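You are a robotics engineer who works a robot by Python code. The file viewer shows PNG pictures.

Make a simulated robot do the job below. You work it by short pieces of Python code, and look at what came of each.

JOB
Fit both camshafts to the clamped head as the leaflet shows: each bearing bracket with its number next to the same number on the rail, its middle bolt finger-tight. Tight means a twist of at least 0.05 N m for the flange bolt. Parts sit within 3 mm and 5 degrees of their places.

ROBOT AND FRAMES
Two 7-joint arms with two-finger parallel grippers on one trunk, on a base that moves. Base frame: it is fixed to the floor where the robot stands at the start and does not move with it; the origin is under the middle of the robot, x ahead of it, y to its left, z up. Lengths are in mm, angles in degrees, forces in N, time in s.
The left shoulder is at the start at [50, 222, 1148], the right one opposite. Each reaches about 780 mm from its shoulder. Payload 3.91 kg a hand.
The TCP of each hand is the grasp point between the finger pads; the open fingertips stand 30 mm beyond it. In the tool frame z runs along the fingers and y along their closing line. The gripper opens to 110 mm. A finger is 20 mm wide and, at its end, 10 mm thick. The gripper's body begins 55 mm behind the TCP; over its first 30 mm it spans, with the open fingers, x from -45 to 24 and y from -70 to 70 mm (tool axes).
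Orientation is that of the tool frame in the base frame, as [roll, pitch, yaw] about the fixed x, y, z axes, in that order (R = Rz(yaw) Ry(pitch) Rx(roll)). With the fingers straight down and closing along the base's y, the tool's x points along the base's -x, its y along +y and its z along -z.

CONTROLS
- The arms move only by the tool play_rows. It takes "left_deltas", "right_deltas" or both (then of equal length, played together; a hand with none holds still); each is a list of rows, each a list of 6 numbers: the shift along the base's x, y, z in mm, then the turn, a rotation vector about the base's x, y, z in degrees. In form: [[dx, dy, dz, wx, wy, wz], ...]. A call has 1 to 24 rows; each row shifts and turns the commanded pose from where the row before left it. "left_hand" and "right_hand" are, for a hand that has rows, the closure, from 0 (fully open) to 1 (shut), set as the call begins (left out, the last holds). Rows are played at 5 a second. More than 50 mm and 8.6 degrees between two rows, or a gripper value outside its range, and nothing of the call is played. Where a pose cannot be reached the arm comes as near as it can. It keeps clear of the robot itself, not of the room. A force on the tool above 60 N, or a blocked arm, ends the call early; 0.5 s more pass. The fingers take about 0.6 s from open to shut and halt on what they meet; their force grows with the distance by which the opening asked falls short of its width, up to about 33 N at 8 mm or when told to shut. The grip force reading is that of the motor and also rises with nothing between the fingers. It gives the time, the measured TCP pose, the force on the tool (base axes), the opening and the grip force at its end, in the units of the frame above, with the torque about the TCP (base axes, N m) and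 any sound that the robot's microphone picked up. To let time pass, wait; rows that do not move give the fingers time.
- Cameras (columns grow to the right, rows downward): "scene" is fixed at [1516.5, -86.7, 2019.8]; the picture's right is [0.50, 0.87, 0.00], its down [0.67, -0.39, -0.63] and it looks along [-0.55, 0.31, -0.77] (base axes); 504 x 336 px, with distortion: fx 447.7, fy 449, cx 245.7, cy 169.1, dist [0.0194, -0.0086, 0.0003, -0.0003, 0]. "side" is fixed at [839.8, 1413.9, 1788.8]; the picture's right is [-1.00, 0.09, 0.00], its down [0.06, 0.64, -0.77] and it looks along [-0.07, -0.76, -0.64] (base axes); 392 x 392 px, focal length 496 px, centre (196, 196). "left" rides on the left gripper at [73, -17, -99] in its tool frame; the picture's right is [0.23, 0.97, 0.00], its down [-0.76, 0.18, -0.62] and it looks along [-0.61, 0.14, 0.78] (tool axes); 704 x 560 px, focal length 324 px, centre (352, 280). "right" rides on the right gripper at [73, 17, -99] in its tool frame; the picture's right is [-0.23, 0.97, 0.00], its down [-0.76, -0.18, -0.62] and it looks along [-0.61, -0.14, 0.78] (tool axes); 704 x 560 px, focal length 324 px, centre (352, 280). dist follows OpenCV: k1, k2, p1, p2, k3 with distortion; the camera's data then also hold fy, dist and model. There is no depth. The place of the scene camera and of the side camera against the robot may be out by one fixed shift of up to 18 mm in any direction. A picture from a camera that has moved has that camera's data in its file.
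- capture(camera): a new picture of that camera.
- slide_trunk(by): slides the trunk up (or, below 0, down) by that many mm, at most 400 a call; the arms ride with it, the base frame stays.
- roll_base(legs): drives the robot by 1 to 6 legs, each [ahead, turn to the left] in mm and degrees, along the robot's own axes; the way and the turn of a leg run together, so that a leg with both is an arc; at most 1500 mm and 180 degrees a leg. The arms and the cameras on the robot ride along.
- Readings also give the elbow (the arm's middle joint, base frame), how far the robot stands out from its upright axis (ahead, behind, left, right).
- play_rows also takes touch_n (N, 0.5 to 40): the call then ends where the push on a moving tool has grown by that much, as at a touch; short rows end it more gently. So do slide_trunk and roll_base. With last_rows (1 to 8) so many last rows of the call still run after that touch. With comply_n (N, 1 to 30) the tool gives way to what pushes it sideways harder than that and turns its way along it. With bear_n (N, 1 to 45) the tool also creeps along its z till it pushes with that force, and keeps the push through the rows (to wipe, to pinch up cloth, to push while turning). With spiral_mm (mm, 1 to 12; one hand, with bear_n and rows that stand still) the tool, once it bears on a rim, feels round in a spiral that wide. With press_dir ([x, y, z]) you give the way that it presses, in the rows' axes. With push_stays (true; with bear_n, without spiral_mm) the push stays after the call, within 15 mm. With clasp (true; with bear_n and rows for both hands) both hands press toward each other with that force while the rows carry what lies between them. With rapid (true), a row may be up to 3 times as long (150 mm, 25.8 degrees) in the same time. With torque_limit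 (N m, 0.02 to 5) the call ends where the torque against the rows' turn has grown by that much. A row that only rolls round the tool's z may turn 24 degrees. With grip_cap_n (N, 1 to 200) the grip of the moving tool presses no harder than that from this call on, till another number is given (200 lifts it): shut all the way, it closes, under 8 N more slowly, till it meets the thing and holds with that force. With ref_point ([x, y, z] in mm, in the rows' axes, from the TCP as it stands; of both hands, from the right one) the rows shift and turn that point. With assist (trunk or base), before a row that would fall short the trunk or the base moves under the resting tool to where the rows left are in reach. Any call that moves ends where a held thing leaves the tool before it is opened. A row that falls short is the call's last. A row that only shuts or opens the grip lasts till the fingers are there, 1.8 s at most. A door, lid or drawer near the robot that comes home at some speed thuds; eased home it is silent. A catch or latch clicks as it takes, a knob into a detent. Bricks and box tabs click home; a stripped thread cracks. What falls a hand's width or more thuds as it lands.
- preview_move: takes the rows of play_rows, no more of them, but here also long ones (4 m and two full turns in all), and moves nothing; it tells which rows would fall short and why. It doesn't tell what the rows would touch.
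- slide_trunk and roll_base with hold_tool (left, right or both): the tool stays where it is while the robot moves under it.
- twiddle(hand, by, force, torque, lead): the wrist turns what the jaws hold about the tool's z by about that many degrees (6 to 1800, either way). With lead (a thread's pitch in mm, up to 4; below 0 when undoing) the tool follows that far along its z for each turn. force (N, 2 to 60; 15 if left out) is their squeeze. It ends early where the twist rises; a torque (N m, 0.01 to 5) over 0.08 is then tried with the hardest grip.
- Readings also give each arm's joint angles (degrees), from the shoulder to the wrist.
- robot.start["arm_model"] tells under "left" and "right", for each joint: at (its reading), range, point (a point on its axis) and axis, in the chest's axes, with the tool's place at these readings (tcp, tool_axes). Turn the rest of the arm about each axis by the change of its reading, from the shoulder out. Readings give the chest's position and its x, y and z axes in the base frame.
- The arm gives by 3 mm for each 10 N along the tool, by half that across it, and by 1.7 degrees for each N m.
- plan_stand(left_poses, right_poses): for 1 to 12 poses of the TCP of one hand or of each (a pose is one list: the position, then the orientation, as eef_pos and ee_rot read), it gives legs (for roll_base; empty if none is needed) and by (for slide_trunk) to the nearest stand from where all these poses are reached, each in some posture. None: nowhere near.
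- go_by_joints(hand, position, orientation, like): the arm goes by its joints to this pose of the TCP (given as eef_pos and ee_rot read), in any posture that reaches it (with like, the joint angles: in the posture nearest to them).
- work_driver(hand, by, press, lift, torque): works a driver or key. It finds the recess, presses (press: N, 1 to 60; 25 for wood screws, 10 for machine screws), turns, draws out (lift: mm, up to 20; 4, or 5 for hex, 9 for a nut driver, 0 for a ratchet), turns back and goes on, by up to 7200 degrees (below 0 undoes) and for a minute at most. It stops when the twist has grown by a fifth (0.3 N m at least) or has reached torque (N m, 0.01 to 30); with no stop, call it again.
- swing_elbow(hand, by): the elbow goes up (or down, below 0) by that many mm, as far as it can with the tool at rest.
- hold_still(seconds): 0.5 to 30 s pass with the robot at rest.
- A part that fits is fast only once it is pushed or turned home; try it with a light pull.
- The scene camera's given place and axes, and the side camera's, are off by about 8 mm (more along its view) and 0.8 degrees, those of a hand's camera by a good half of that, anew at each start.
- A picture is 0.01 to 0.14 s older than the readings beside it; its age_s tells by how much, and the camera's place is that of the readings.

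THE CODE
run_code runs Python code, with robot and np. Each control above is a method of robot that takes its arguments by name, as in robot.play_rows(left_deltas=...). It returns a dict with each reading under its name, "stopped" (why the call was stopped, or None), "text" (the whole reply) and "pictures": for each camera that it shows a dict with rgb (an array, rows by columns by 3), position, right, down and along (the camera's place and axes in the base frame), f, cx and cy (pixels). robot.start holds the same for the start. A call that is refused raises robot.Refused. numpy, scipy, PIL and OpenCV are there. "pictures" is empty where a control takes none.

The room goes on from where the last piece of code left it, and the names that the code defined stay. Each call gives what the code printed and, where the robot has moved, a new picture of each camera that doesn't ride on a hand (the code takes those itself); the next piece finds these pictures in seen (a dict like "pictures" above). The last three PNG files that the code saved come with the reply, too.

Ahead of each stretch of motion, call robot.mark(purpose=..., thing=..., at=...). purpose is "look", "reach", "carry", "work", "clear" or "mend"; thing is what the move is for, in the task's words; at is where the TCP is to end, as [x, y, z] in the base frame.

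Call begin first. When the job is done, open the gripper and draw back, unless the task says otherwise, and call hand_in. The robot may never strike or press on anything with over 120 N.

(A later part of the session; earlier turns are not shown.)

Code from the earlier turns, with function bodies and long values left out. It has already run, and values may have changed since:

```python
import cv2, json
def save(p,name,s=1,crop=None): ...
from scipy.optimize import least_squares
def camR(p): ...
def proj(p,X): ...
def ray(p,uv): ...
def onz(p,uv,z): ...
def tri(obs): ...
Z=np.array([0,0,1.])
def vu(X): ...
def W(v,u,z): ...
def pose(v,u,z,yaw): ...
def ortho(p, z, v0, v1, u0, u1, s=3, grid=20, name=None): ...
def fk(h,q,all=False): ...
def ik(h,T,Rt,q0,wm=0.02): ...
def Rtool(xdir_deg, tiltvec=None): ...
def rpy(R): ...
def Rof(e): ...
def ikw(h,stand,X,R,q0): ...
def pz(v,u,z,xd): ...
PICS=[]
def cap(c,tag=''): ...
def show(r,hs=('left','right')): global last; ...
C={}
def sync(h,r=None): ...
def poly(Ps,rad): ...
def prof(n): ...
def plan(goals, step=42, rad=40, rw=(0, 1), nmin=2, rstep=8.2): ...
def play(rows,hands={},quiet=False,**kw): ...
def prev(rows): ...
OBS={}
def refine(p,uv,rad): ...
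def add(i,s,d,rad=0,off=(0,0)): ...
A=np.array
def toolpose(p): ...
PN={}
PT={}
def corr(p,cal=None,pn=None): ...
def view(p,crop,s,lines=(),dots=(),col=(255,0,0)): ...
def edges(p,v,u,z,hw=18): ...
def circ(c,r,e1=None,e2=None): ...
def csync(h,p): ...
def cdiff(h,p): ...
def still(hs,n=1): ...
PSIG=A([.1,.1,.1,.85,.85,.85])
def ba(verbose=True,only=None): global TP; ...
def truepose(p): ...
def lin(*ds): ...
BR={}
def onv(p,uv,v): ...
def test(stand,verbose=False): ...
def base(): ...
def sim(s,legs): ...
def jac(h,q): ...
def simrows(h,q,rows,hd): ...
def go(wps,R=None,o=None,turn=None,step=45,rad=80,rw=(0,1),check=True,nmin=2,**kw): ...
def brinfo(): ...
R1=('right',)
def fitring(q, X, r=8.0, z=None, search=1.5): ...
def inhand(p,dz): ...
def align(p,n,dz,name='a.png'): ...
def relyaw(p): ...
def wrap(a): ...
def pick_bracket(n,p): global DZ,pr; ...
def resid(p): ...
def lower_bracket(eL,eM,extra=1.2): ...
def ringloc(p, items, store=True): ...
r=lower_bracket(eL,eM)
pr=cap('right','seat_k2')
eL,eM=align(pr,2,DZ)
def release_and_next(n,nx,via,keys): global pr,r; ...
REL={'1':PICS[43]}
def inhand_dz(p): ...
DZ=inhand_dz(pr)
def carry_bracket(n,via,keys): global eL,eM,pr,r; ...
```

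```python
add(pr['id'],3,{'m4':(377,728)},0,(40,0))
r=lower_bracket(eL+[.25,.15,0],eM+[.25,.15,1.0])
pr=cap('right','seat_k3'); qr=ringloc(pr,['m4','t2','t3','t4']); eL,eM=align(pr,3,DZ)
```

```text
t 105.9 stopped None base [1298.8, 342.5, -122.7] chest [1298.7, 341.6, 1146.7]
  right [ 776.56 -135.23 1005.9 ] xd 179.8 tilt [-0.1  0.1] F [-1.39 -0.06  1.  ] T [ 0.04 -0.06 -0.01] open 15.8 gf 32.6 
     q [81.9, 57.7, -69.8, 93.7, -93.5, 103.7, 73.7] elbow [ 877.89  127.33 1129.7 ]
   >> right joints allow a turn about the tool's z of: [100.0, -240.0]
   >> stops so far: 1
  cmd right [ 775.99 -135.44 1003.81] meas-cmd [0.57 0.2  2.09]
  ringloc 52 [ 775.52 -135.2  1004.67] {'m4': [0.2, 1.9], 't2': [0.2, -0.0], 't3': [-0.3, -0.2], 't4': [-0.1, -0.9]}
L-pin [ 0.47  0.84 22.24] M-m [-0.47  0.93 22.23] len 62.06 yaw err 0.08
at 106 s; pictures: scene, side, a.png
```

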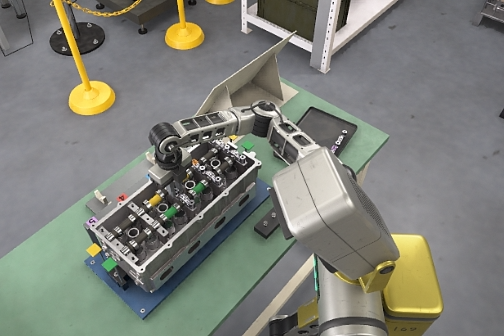

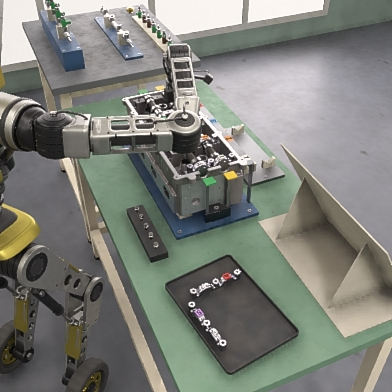

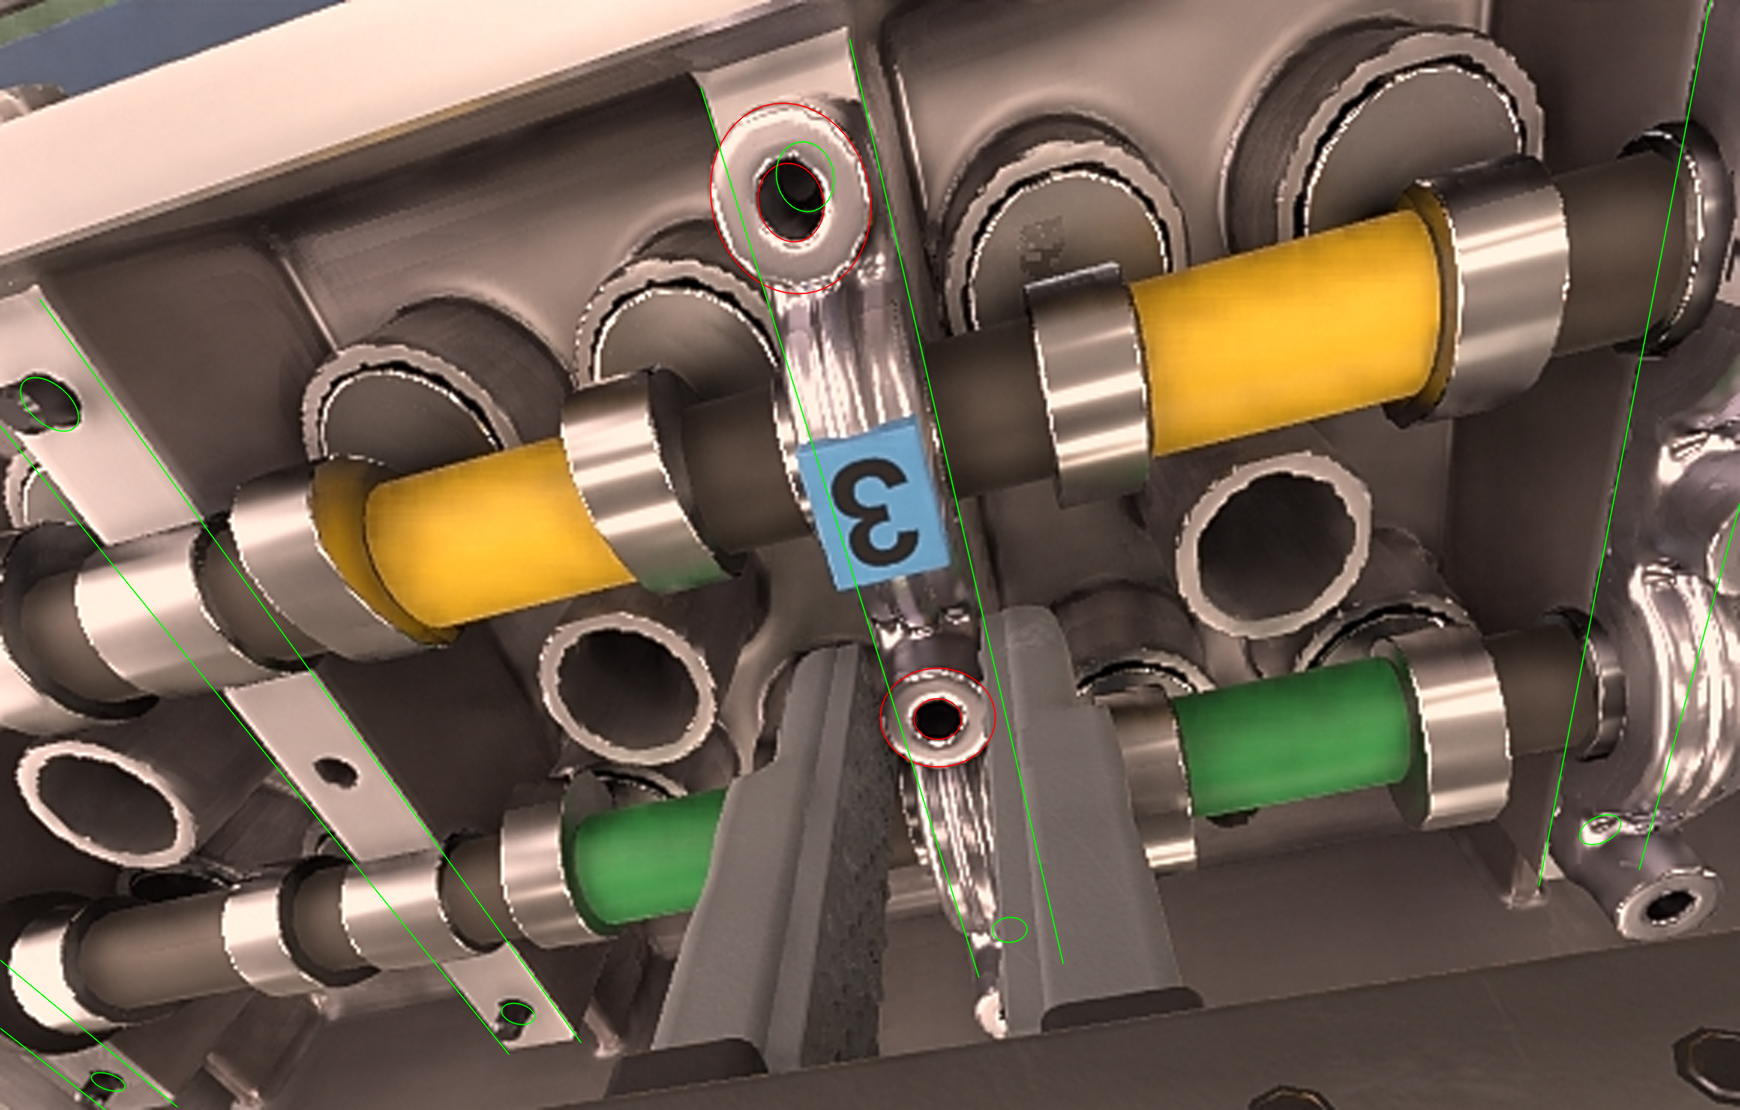

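```python
add(pr['id'],3,{'m4':(335,772)},0,(40,0))
r=play({'right':lin((-.8,-.7,0))})
REL['3']=release_and_next('3','4',[(800,100,1048),(830,230,1040)],['k4L','k4M','k4E','k5L','k5M'])
```

```text
t 106.2 stopped None base [1298.8, 342.6, -122.7] chest [1298.8, 341.7, 1146.7]
  right [ 776.5  -135.42 1005.8 ] xd 179.8 tilt [0.  0.2] F [-2.24  1.5   3.1 ] T [ 0.1  -0.08  0.06] open 15.8 gf 32.9 
     q [82.0, 57.6, -69.8, 93.5, -93.5, 103.8, 73.7] elbow [ 875.66  124.18 1129.  ]
   >> right joints allow a turn about the tool's z of: [100.0, -240.0]
   >> stops so far: 1
  cmd right [ 775.19 -136.14 1003.81] meas-cmd [1.31 0.71 1.99]
t 107.2 stopped None base [1298.8, 342.5, -122.7] chest [1298.9, 341.6, 1146.7]
  right [ 776.6  -135.45 1005.8 ] xd 179.9 tilt [0.  0.1] F [-0.38 -0.5   0.  ] T [ 0.01 -0.    0.02] open 27.7 gf 0.1 
     q [81.9, 57.7, -69.8, 93.6, -93.5, 103.7, 73.6] elbow [ 875.66  124.18 1129.  ]
   >> left_mean force: [-0.04, 0.23, -0.12]
   >> right_mean force: [-0.33, 0.38, -0.2]
   >> right joints allow a turn about the tool's z of: [100.0, -240.0]
   >> stops so far: 1
  cmd right [ 775.19 -136.14 1003.81] meas-cmd [1.4  0.68 1.99]
15 rows: every row is in reach
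t 110.7 stopped None base [1298.8, 342.5, -122.7] chest [1299.6, 342.1, 1147.6]
  right [889.53 351.6  872.8 ] xd -175.4 tilt [ 0.12 -0.29] F [ 0.51 -0.07 -0.3 ] T [0.01 0.01 0.  ] open 27.7 gf 0.1 
     q [91.3, 133.6, -106.1, 97.2, -92.7, 75.2, -1.8] elbow [1168.34  342.56 1139.  ]
   >> right joints allow a turn about the tool's z of: [170.0, -170.0]
   >> stops so far: 1
  cmd right [886.67 350.15 872.  ] meas-cmd [2.86 1.45 0.8 ]
  campose right [889.5  351.95 871.1 ] cam-cmd [ 2.83  1.8  -0.9 ] [-0.07  0.01 -0.17]
  ringloc 54 [889.74 351.44 871.14] {'k4L': [0.3, 0.2], 'k4M': [-0.2, -0.3], 'k4E': [-0.3, 0.4], 'k5L': [-1.7, -0.3], 'k5M': [1.1, -0.1]}
at 111 s; pictures: scene, side, a.png, b.png
```

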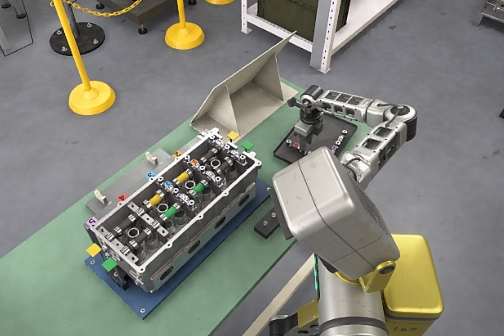

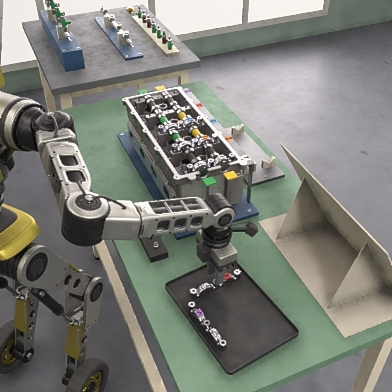

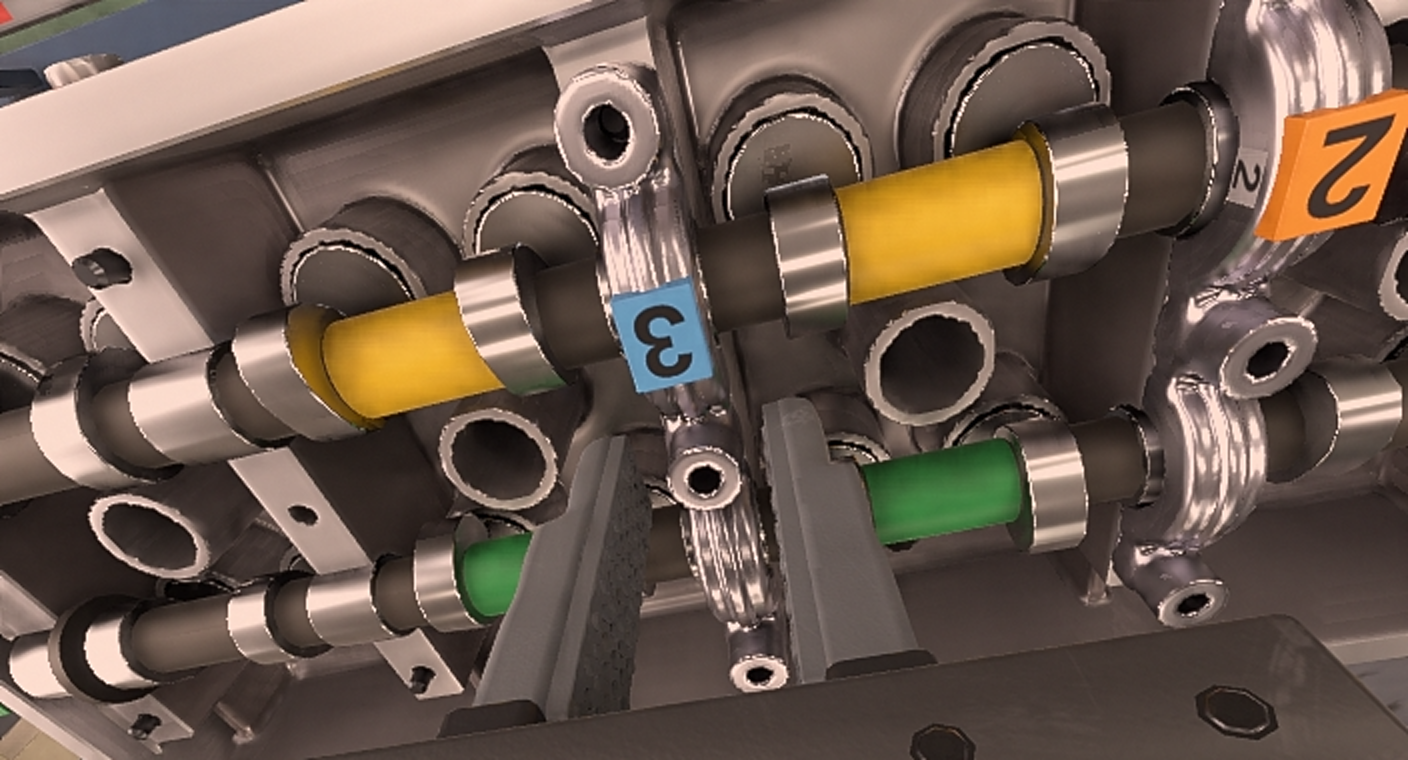

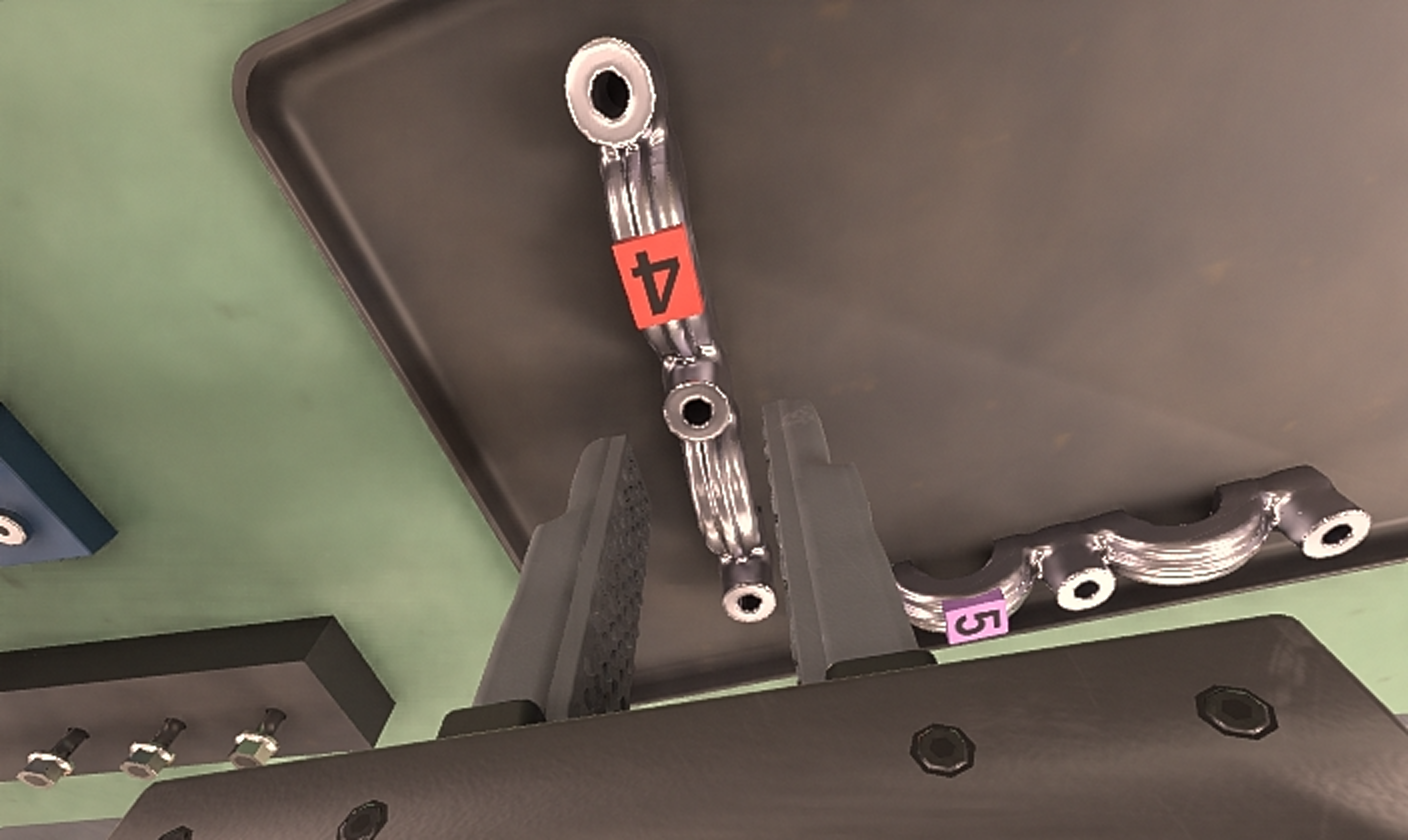

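```python
OBS.pop((pr['id'],'k5L'),None); ringloc(pr,['k4L','k4M','k4E','k5E','k5M'])
add(pr['id'],2,{'B1':(246,759),'B2':(139,768),'B3':(37,777)})
pick_bracket('4',pr); DZ=22.6; inhand_dz(pr)
ba(False)
carry_bracket('4',[(815,210,1050)],['t3','t4'])
```

```text
ringloc 54 [889.64 351.59 871.56] {'k4L': [0.3, 0.5], 'k4M': [-0.5, -0.4], 'k4E': [-0.7, 0.1], 'k5E': [0.6, 0.0], 'k5M': [0.0, -0.3]}
need [ -3.11  -1.43 -25.18] 0.3399065980565297 true-cmd [ 2.97  1.44 -0.44] len 125.52254656477999
t 111.6 stopped None base [1298.8, 342.5, -122.7] chest [1299.5, 342.1, 1147.6]
  right [887.05 348.96 847.1 ] xd -175.4 tilt [ 0.12 -0.19] F [-0.69  0.13 -0.7 ] T [ 0.03  0.01 -0.02] open 27.7 gf 0.1 
     q [92.5, 131.8, -111.1, 95.5, -93.5, 71.1, -1.3] elbow [1157.96  346.82 1133.8 ]
   >> right joints allow a turn about the tool's z of: [170.0, -170.0]
   >> stops so far: 1
  cmd right [884.75 349.29 846.65] meas-cmd [ 2.31 -0.33  0.45]
t 112.1 stopped None base [1298.8, 342.5, -122.7] chest [1299.6, 342.1, 1147.6]
  right [887.24 348.89 847.1 ] xd -174.9 tilt [ 0.12 -0.19] F [0.8  1.42 0.7 ] T [-0.01 -0.02 -0.04] open 15.6 gf 33.3 
     q [92.4, 131.9, -111.1, 95.5, -93.5, 71.1, -1.8] elbow [1157.96  346.82 1133.8 ]
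   >> left_mean force: [-0.24, 0.16, -0.29]
   >> right_mean force: [-0.24, 0.39, 0.36]
   >> right joints allow a turn about the tool's z of: [170.0, -170.0]
   >> stops so far: 1
  cmd right [884.75 349.29 846.65] meas-cmd [ 2.49 -0.4   0.45]
  in hand [63.33 -0.13 22.3 ] [ 0.78  0.07 22.3 ] len 62.54710413217373
19 rows: every row is in reach
t 116.3 stopped None base [1298.8, 342.6, -122.7] chest [1299.4, 342.2, 1147.1]
  right [ 775.44 -244.58 1021.8 ] xd 179.7 tilt [0.1 0.1] F [ 0.06 -0.13  0.2 ] T [-0.   -0.01  0.  ] open 15.7 gf 32.4 
     q [92.5, 38.2, -81.4, 75.0, -90.6, 100.3, 76.0] elbow [ 864.59   24.13 1161.2 ]
   >> right joints allow a turn about the tool's z of: [90.0, -240.0]
   >> stops so far: 1
  cmd right [ 776.21 -243.   1020.  ] meas-cmd [-0.77 -1.58  1.8 ]
  campose right [ 775.48 -244.85 1020.83] cam-cmd [-0.72 -1.86  0.83] [-0.07  0.07 -0.41]
  ringloc 56 [ 774.76 -243.97 1021.41] {'t3': [0.3, 0.0], 't4': [-0.2, -0.0]}
L-pin [-1.29 -0.85 39.22] M-m [-1.61 -1.15 39.13] len 62.69 yaw err -0.27
at 116 s; pictures: scene, side, right.png, a.png
```

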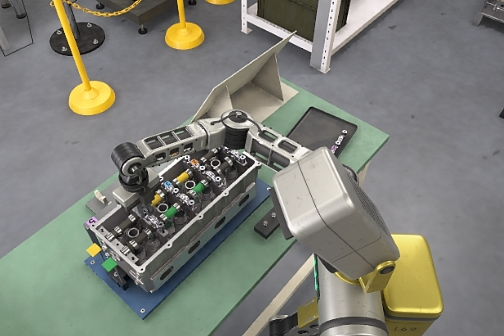

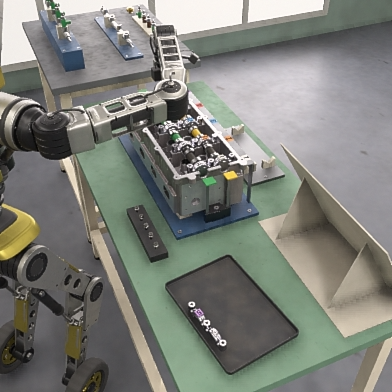

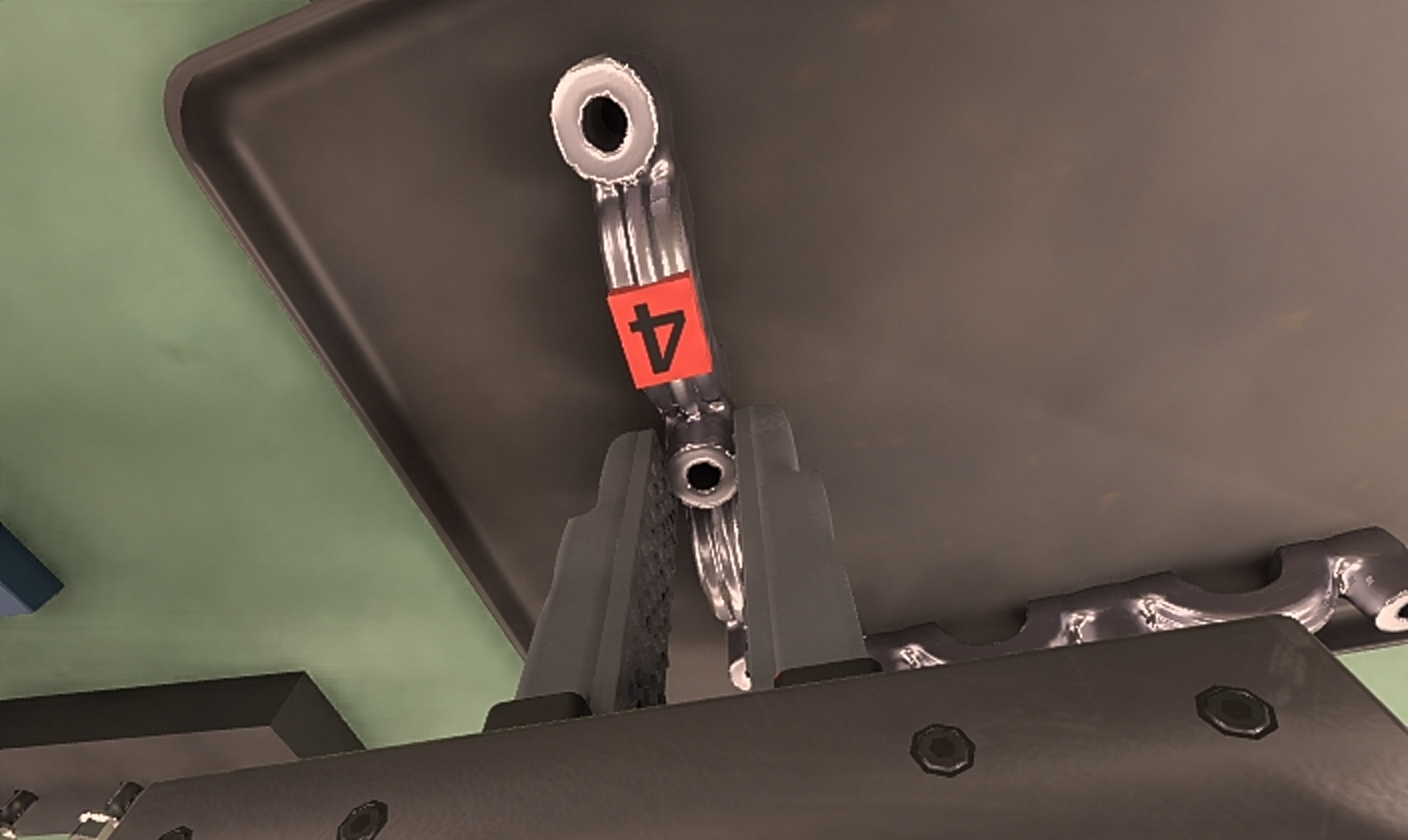

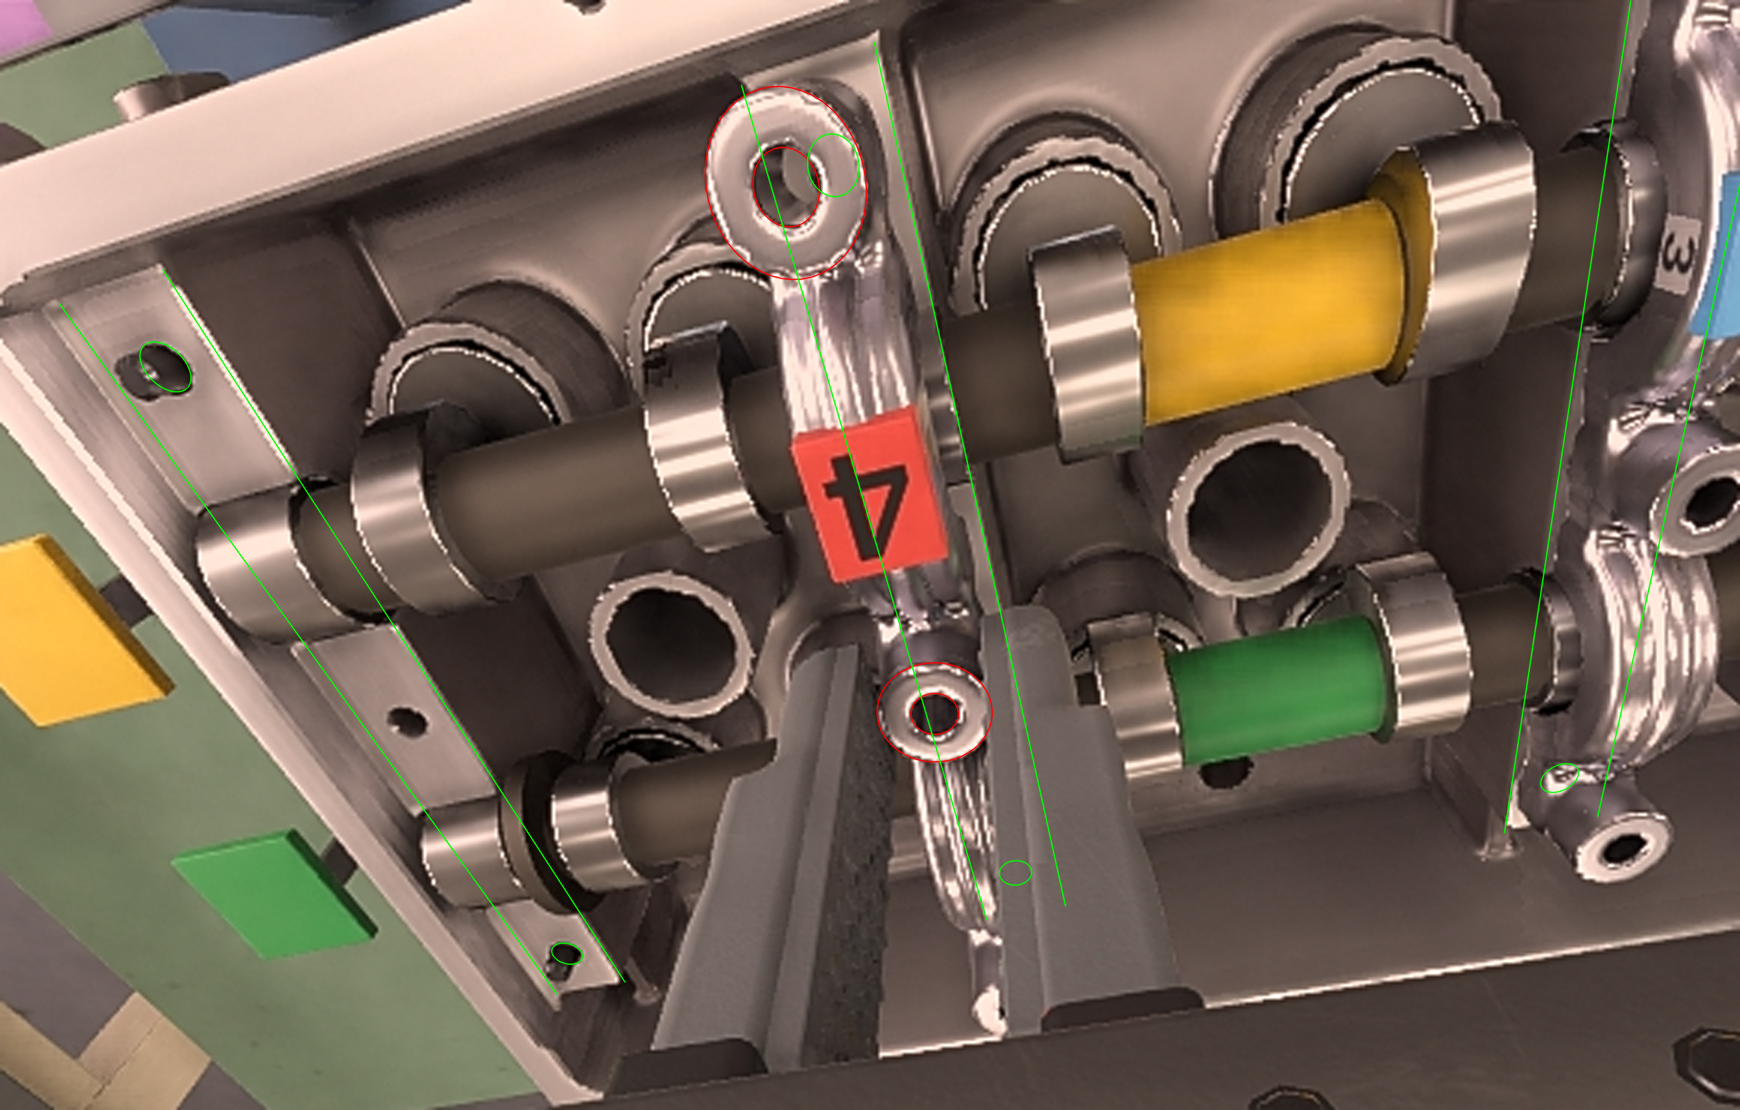

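```python
add(pr['id'],3,{'m5':(406,722),'K3M':(1713,500),'K3E':(1623,848)},0,(40,0))
add(REL['3']['id'],2,{'K3M':(705,480),'K3E':(759,675),'m4':(302,514),'t3':(498,458),'t2':(930,365),'t4':(148,536),'K2M':(1271,358),'K2E':(1193,603)})
add(REL['2']['id'],2,{'K2M':(705,479),'K2E':(759,675),'m3':(303,514),'t2':(501,461),'t1':(934,369),'t3':(143,536),'K1M':(1278,363),'K1E':(1197,609)})
ba(False); resid(pr); eL,eM=align(pr,4,DZ)
rows=lin((-eL[0]*.45,-eM[1]*.4,-3.5),(-eL[0]*.45,-eM[1]*.4,-3.5)); rows[0,5]=.2
r=play({'right':rows})
pr=cap('right','near_k4'); qr=ringloc(pr,['m5','t3','t4','K3E']); eL,eM=align(pr,4,DZ,'b.png')
if max(abs(eL[0]),abs(eM[1]))<1.2:
    r=lower_bracket(eL,eM+[.3,0,0],0.6)
    pr=cap('right','seat_k4'); qr=ringloc(pr,['m5','t3','t4']); eL,eM=align(pr,4,DZ)
```

```text
res {'t3': [-0.1, -0.5], 't4': [-0.1, -0.2], 'm5': [0.1, -0.0], 'K3M': [0.1, 0.4], 'K3E': [0.0, 0.2]} pose [ 774.95 -244.11 1021.63]
L-pin [-1.2  -0.7  39.33] M-m [-1.51 -1.23 39.23] len 62.69 yaw err -0.48
t 117.2 stopped None base [1298.8, 342.5, -122.7] chest [1299.6, 342.1, 1147.1]
  right [ 778.01 -243.23 1014.6 ] xd 179.7 tilt [0.1 0.1] F [ 0.03 -0.54 -1.6 ] T [0.03 0.03 0.01] open 15.7 gf 32.9 
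     q [91.7, 38.9, -81.5, 76.3, -90.9, 99.6, 76.5] elbow [ 861.93   28.41 1155.9 ]
   >> right joints allow a turn about the tool's z of: [90.0, -240.0]
   >> stops so far: 1
  cmd right [ 777.28 -242.01 1013.  ] meas-cmd [ 0.72 -1.22  1.6 ]
  ringloc 57 [ 776.7  -241.99 1014.84] {'m5': [-0.4, -0.2], 't3': [0.1, -0.1], 't4': [0.4, -0.1], 'K3E': [-0.2, 0.4]}
L-pin [ 0.59  1.13 32.45] M-m [ 0.28  1.03 32.45] len 62.69 yaw err -0.09
t 119.3 stopped stopped in row 7 (right hand): the force on the tool changed by as much as was asked; the commanded pose now lies on the row's line, as far along as the tool got base [1298.8, 342.5, -122.7] chest [1299.6, 342.2, 1147.1]
  right [ 778.63 -244.5  1004.4 ] xd -179.8 tilt [0.2 0. ] F [ 0.04  1.04 -0.2 ] T [-0.02  0.01 -0.01] open 15.7 gf 32.5 
     q [90.8, 38.8, -81.8, 76.3, -91.4, 98.5, 76.0] elbow [ 864.55   28.36 1153.6 ]
   >> right joints allow a turn about the tool's z of: [90.0, -240.0]
   >> stops so far: 1
   >> stopped in row 7 (right hand): the force on the tool changed by as much as was asked; the commanded pose now lies on the row's line, as far along as the tool got
  cmd right [ 776.7  -243.04 1001.05] meas-cmd [ 1.93 -1.46  3.35]
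  ringloc 58 [ 776.42 -243.36 1005.06] {'m5': [-0.3, -0.1], 't3': [0.0, 0.1], 't4': [0.4, -0.1]}
L-pin [ 0.49 -0.83 22.6 ] M-m [ 0.02 -0.31 22.67] len 62.53 yaw err 0.47
at 119 s; pictures: scene, side, b.png, a.png
```

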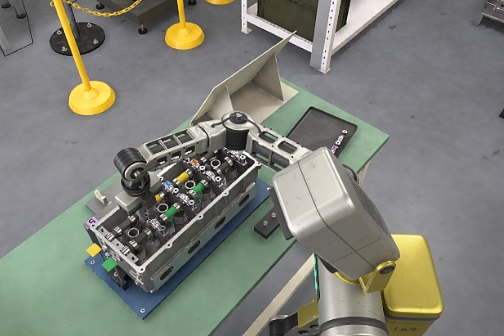

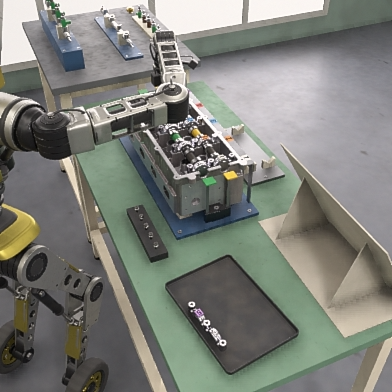

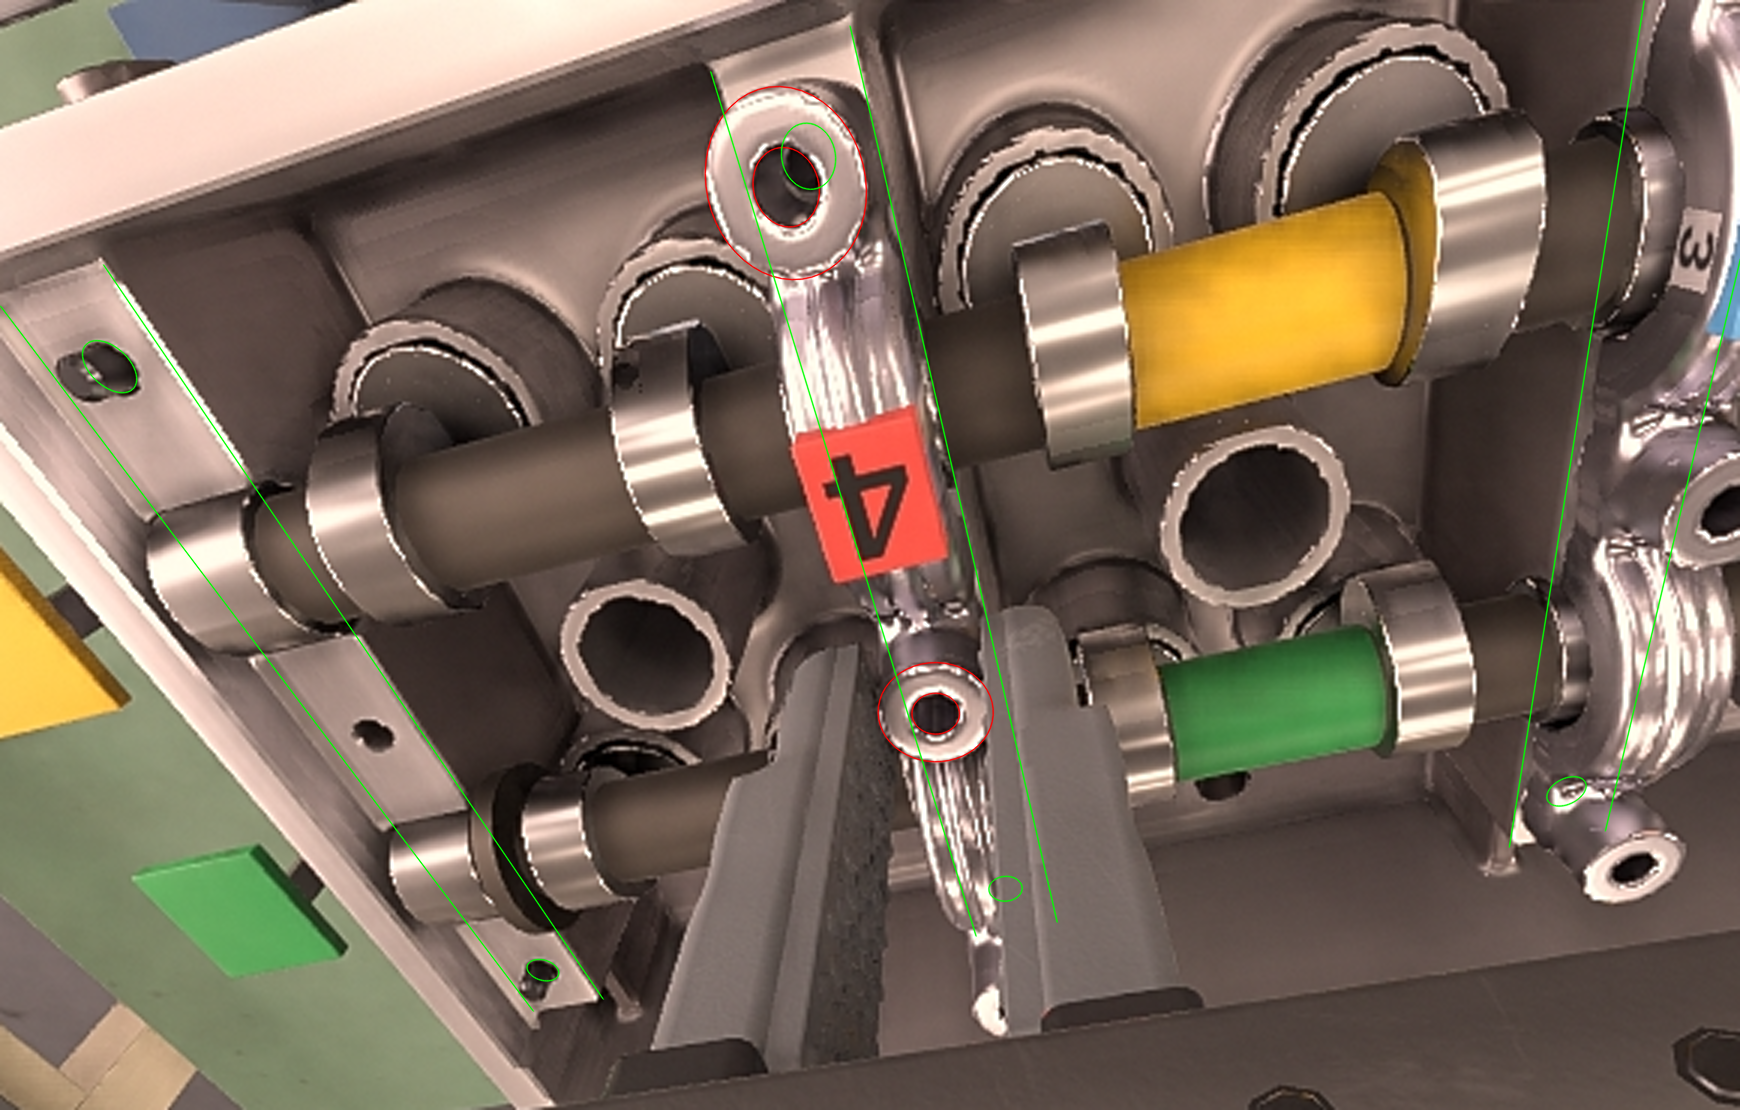

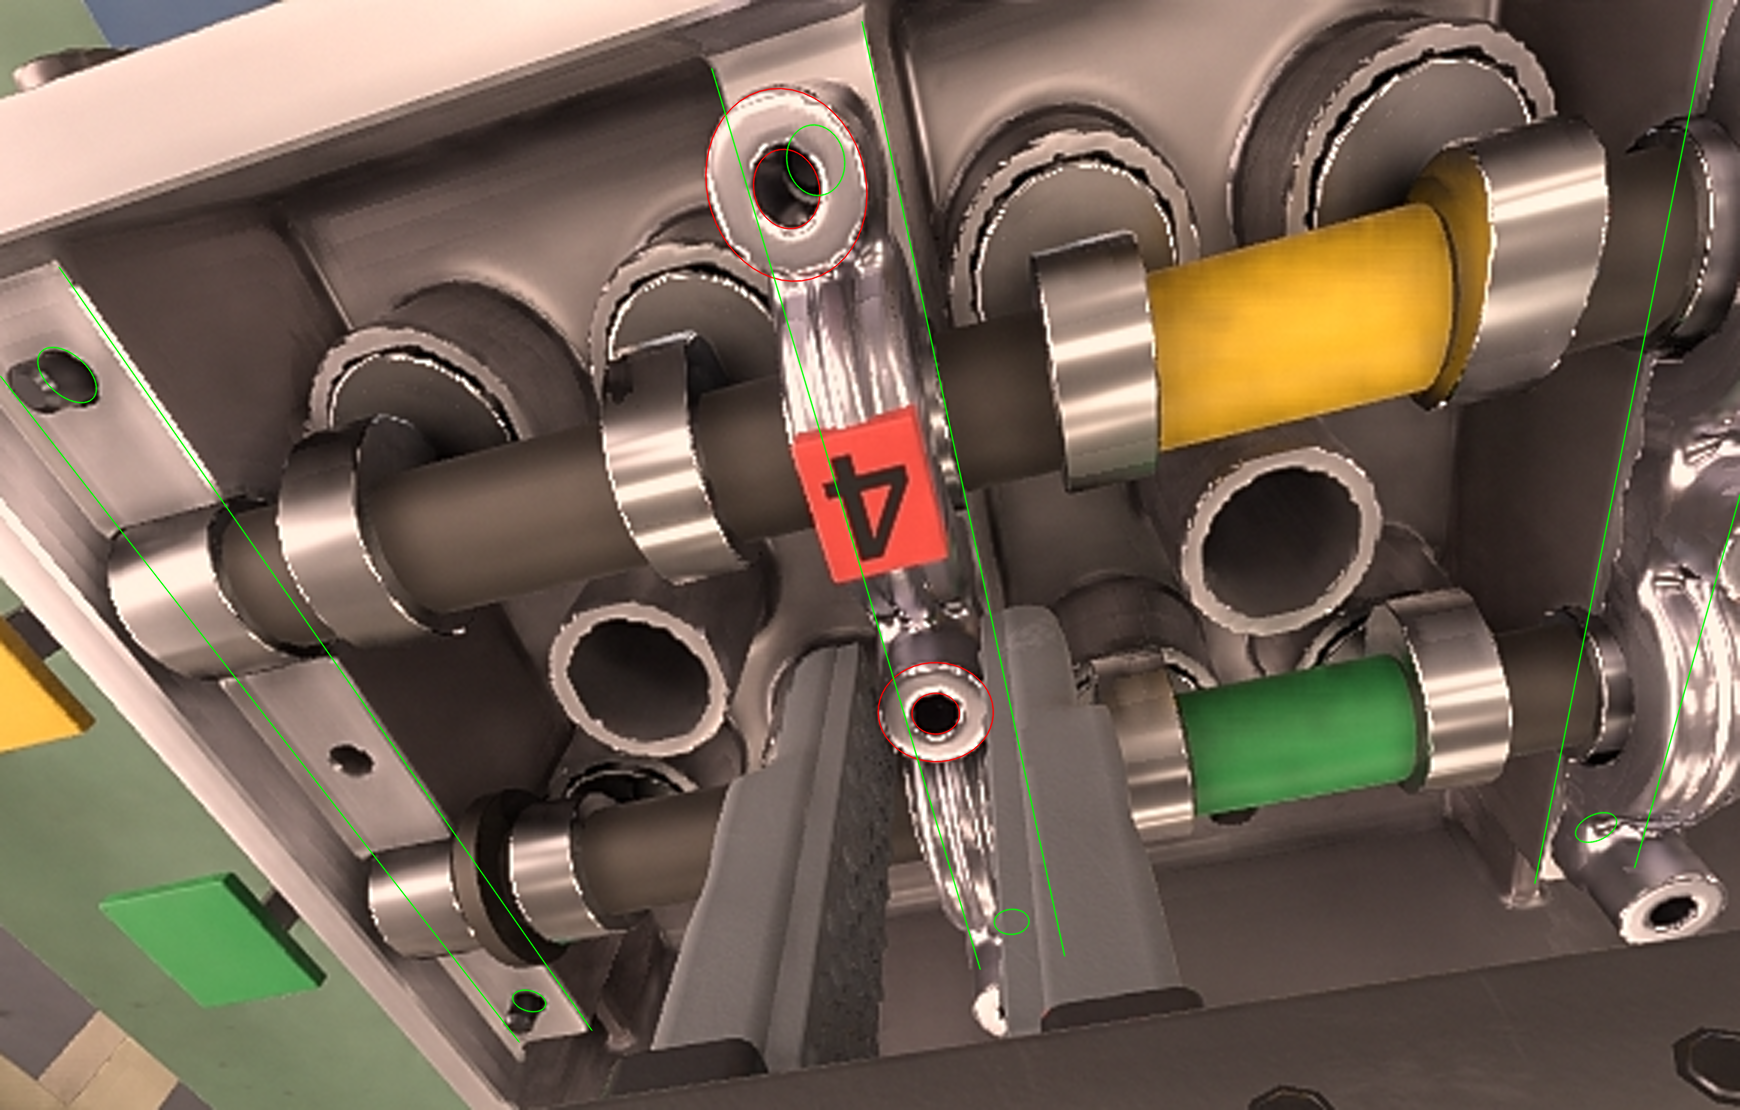

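```python
C['right'][0]=(C['right'][0]+2*truepose(pr)[0])/3-0.7*Z
REL['4']=release_and_next('4','5',[(790,100,1048),(850,300,1030)],['k5L','k5M','k5E'])
```

```text
t 119.8 stopped None base [1298.8, 342.5, -122.7] chest [1299.6, 342.1, 1147.1]
  right [ 778.7  -244.63 1004.3 ] xd -179.8 tilt [0.2 0. ] F [ 0.53 -0.92 -0.4 ] T [-0.02  0.01  0.  ] open 27.3 gf 0.0 
     q [90.7, 38.8, -81.8, 76.3, -91.4, 98.5, 76.0] elbow [ 864.55   28.36 1153.6 ]
   >> left_mean force: [-0.27, 0.18, -0.04]
   >> right_mean force: [0.16, 0.13, 0.13]
   >> right joints allow a turn about the tool's z of: [90.0, -240.0]
   >> stops so far: 1
  cmd right [ 777.16 -243.74 1004.14] meas-cmd [ 1.54 -0.89  0.16]
20 rows: every row is in reach
t 124.2 stopped None base [1298.8, 342.5, -122.7] chest [1299.4, 342.1, 1146.5]
  right [961.29 452.8  872.5 ] xd -80.5 tilt [ 0.23 -0.16] F [ 0.12 -1.2   0.7 ] T [0.02 0.02 0.01] open 27.3 gf 0.0 
     q [97.7, 144.2, -103.6, 84.5, -95.4, 80.7, -119.3] elbow [1221.02  337.55 1111.4 ]
   >> right joints allow a turn about the tool's z of: [290.0, -50.0]
   >> stops so far: 1
  cmd right [958.68 452.67 872.  ] meas-cmd [2.61 0.13 0.5 ]
  campose right [959.45 451.87 871.68] cam-cmd [ 0.77 -0.8  -0.32] [-0.11 -0.27 -0.18]
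  ringloc 60 [960.51 452.34 872.65] {'k5L': [-0.1, -0.1], 'k5M': [-0.0, 0.6], 'k5E': [0.1, -0.2]}
at 124 s; pictures: scene, side, a.png, b.png
```

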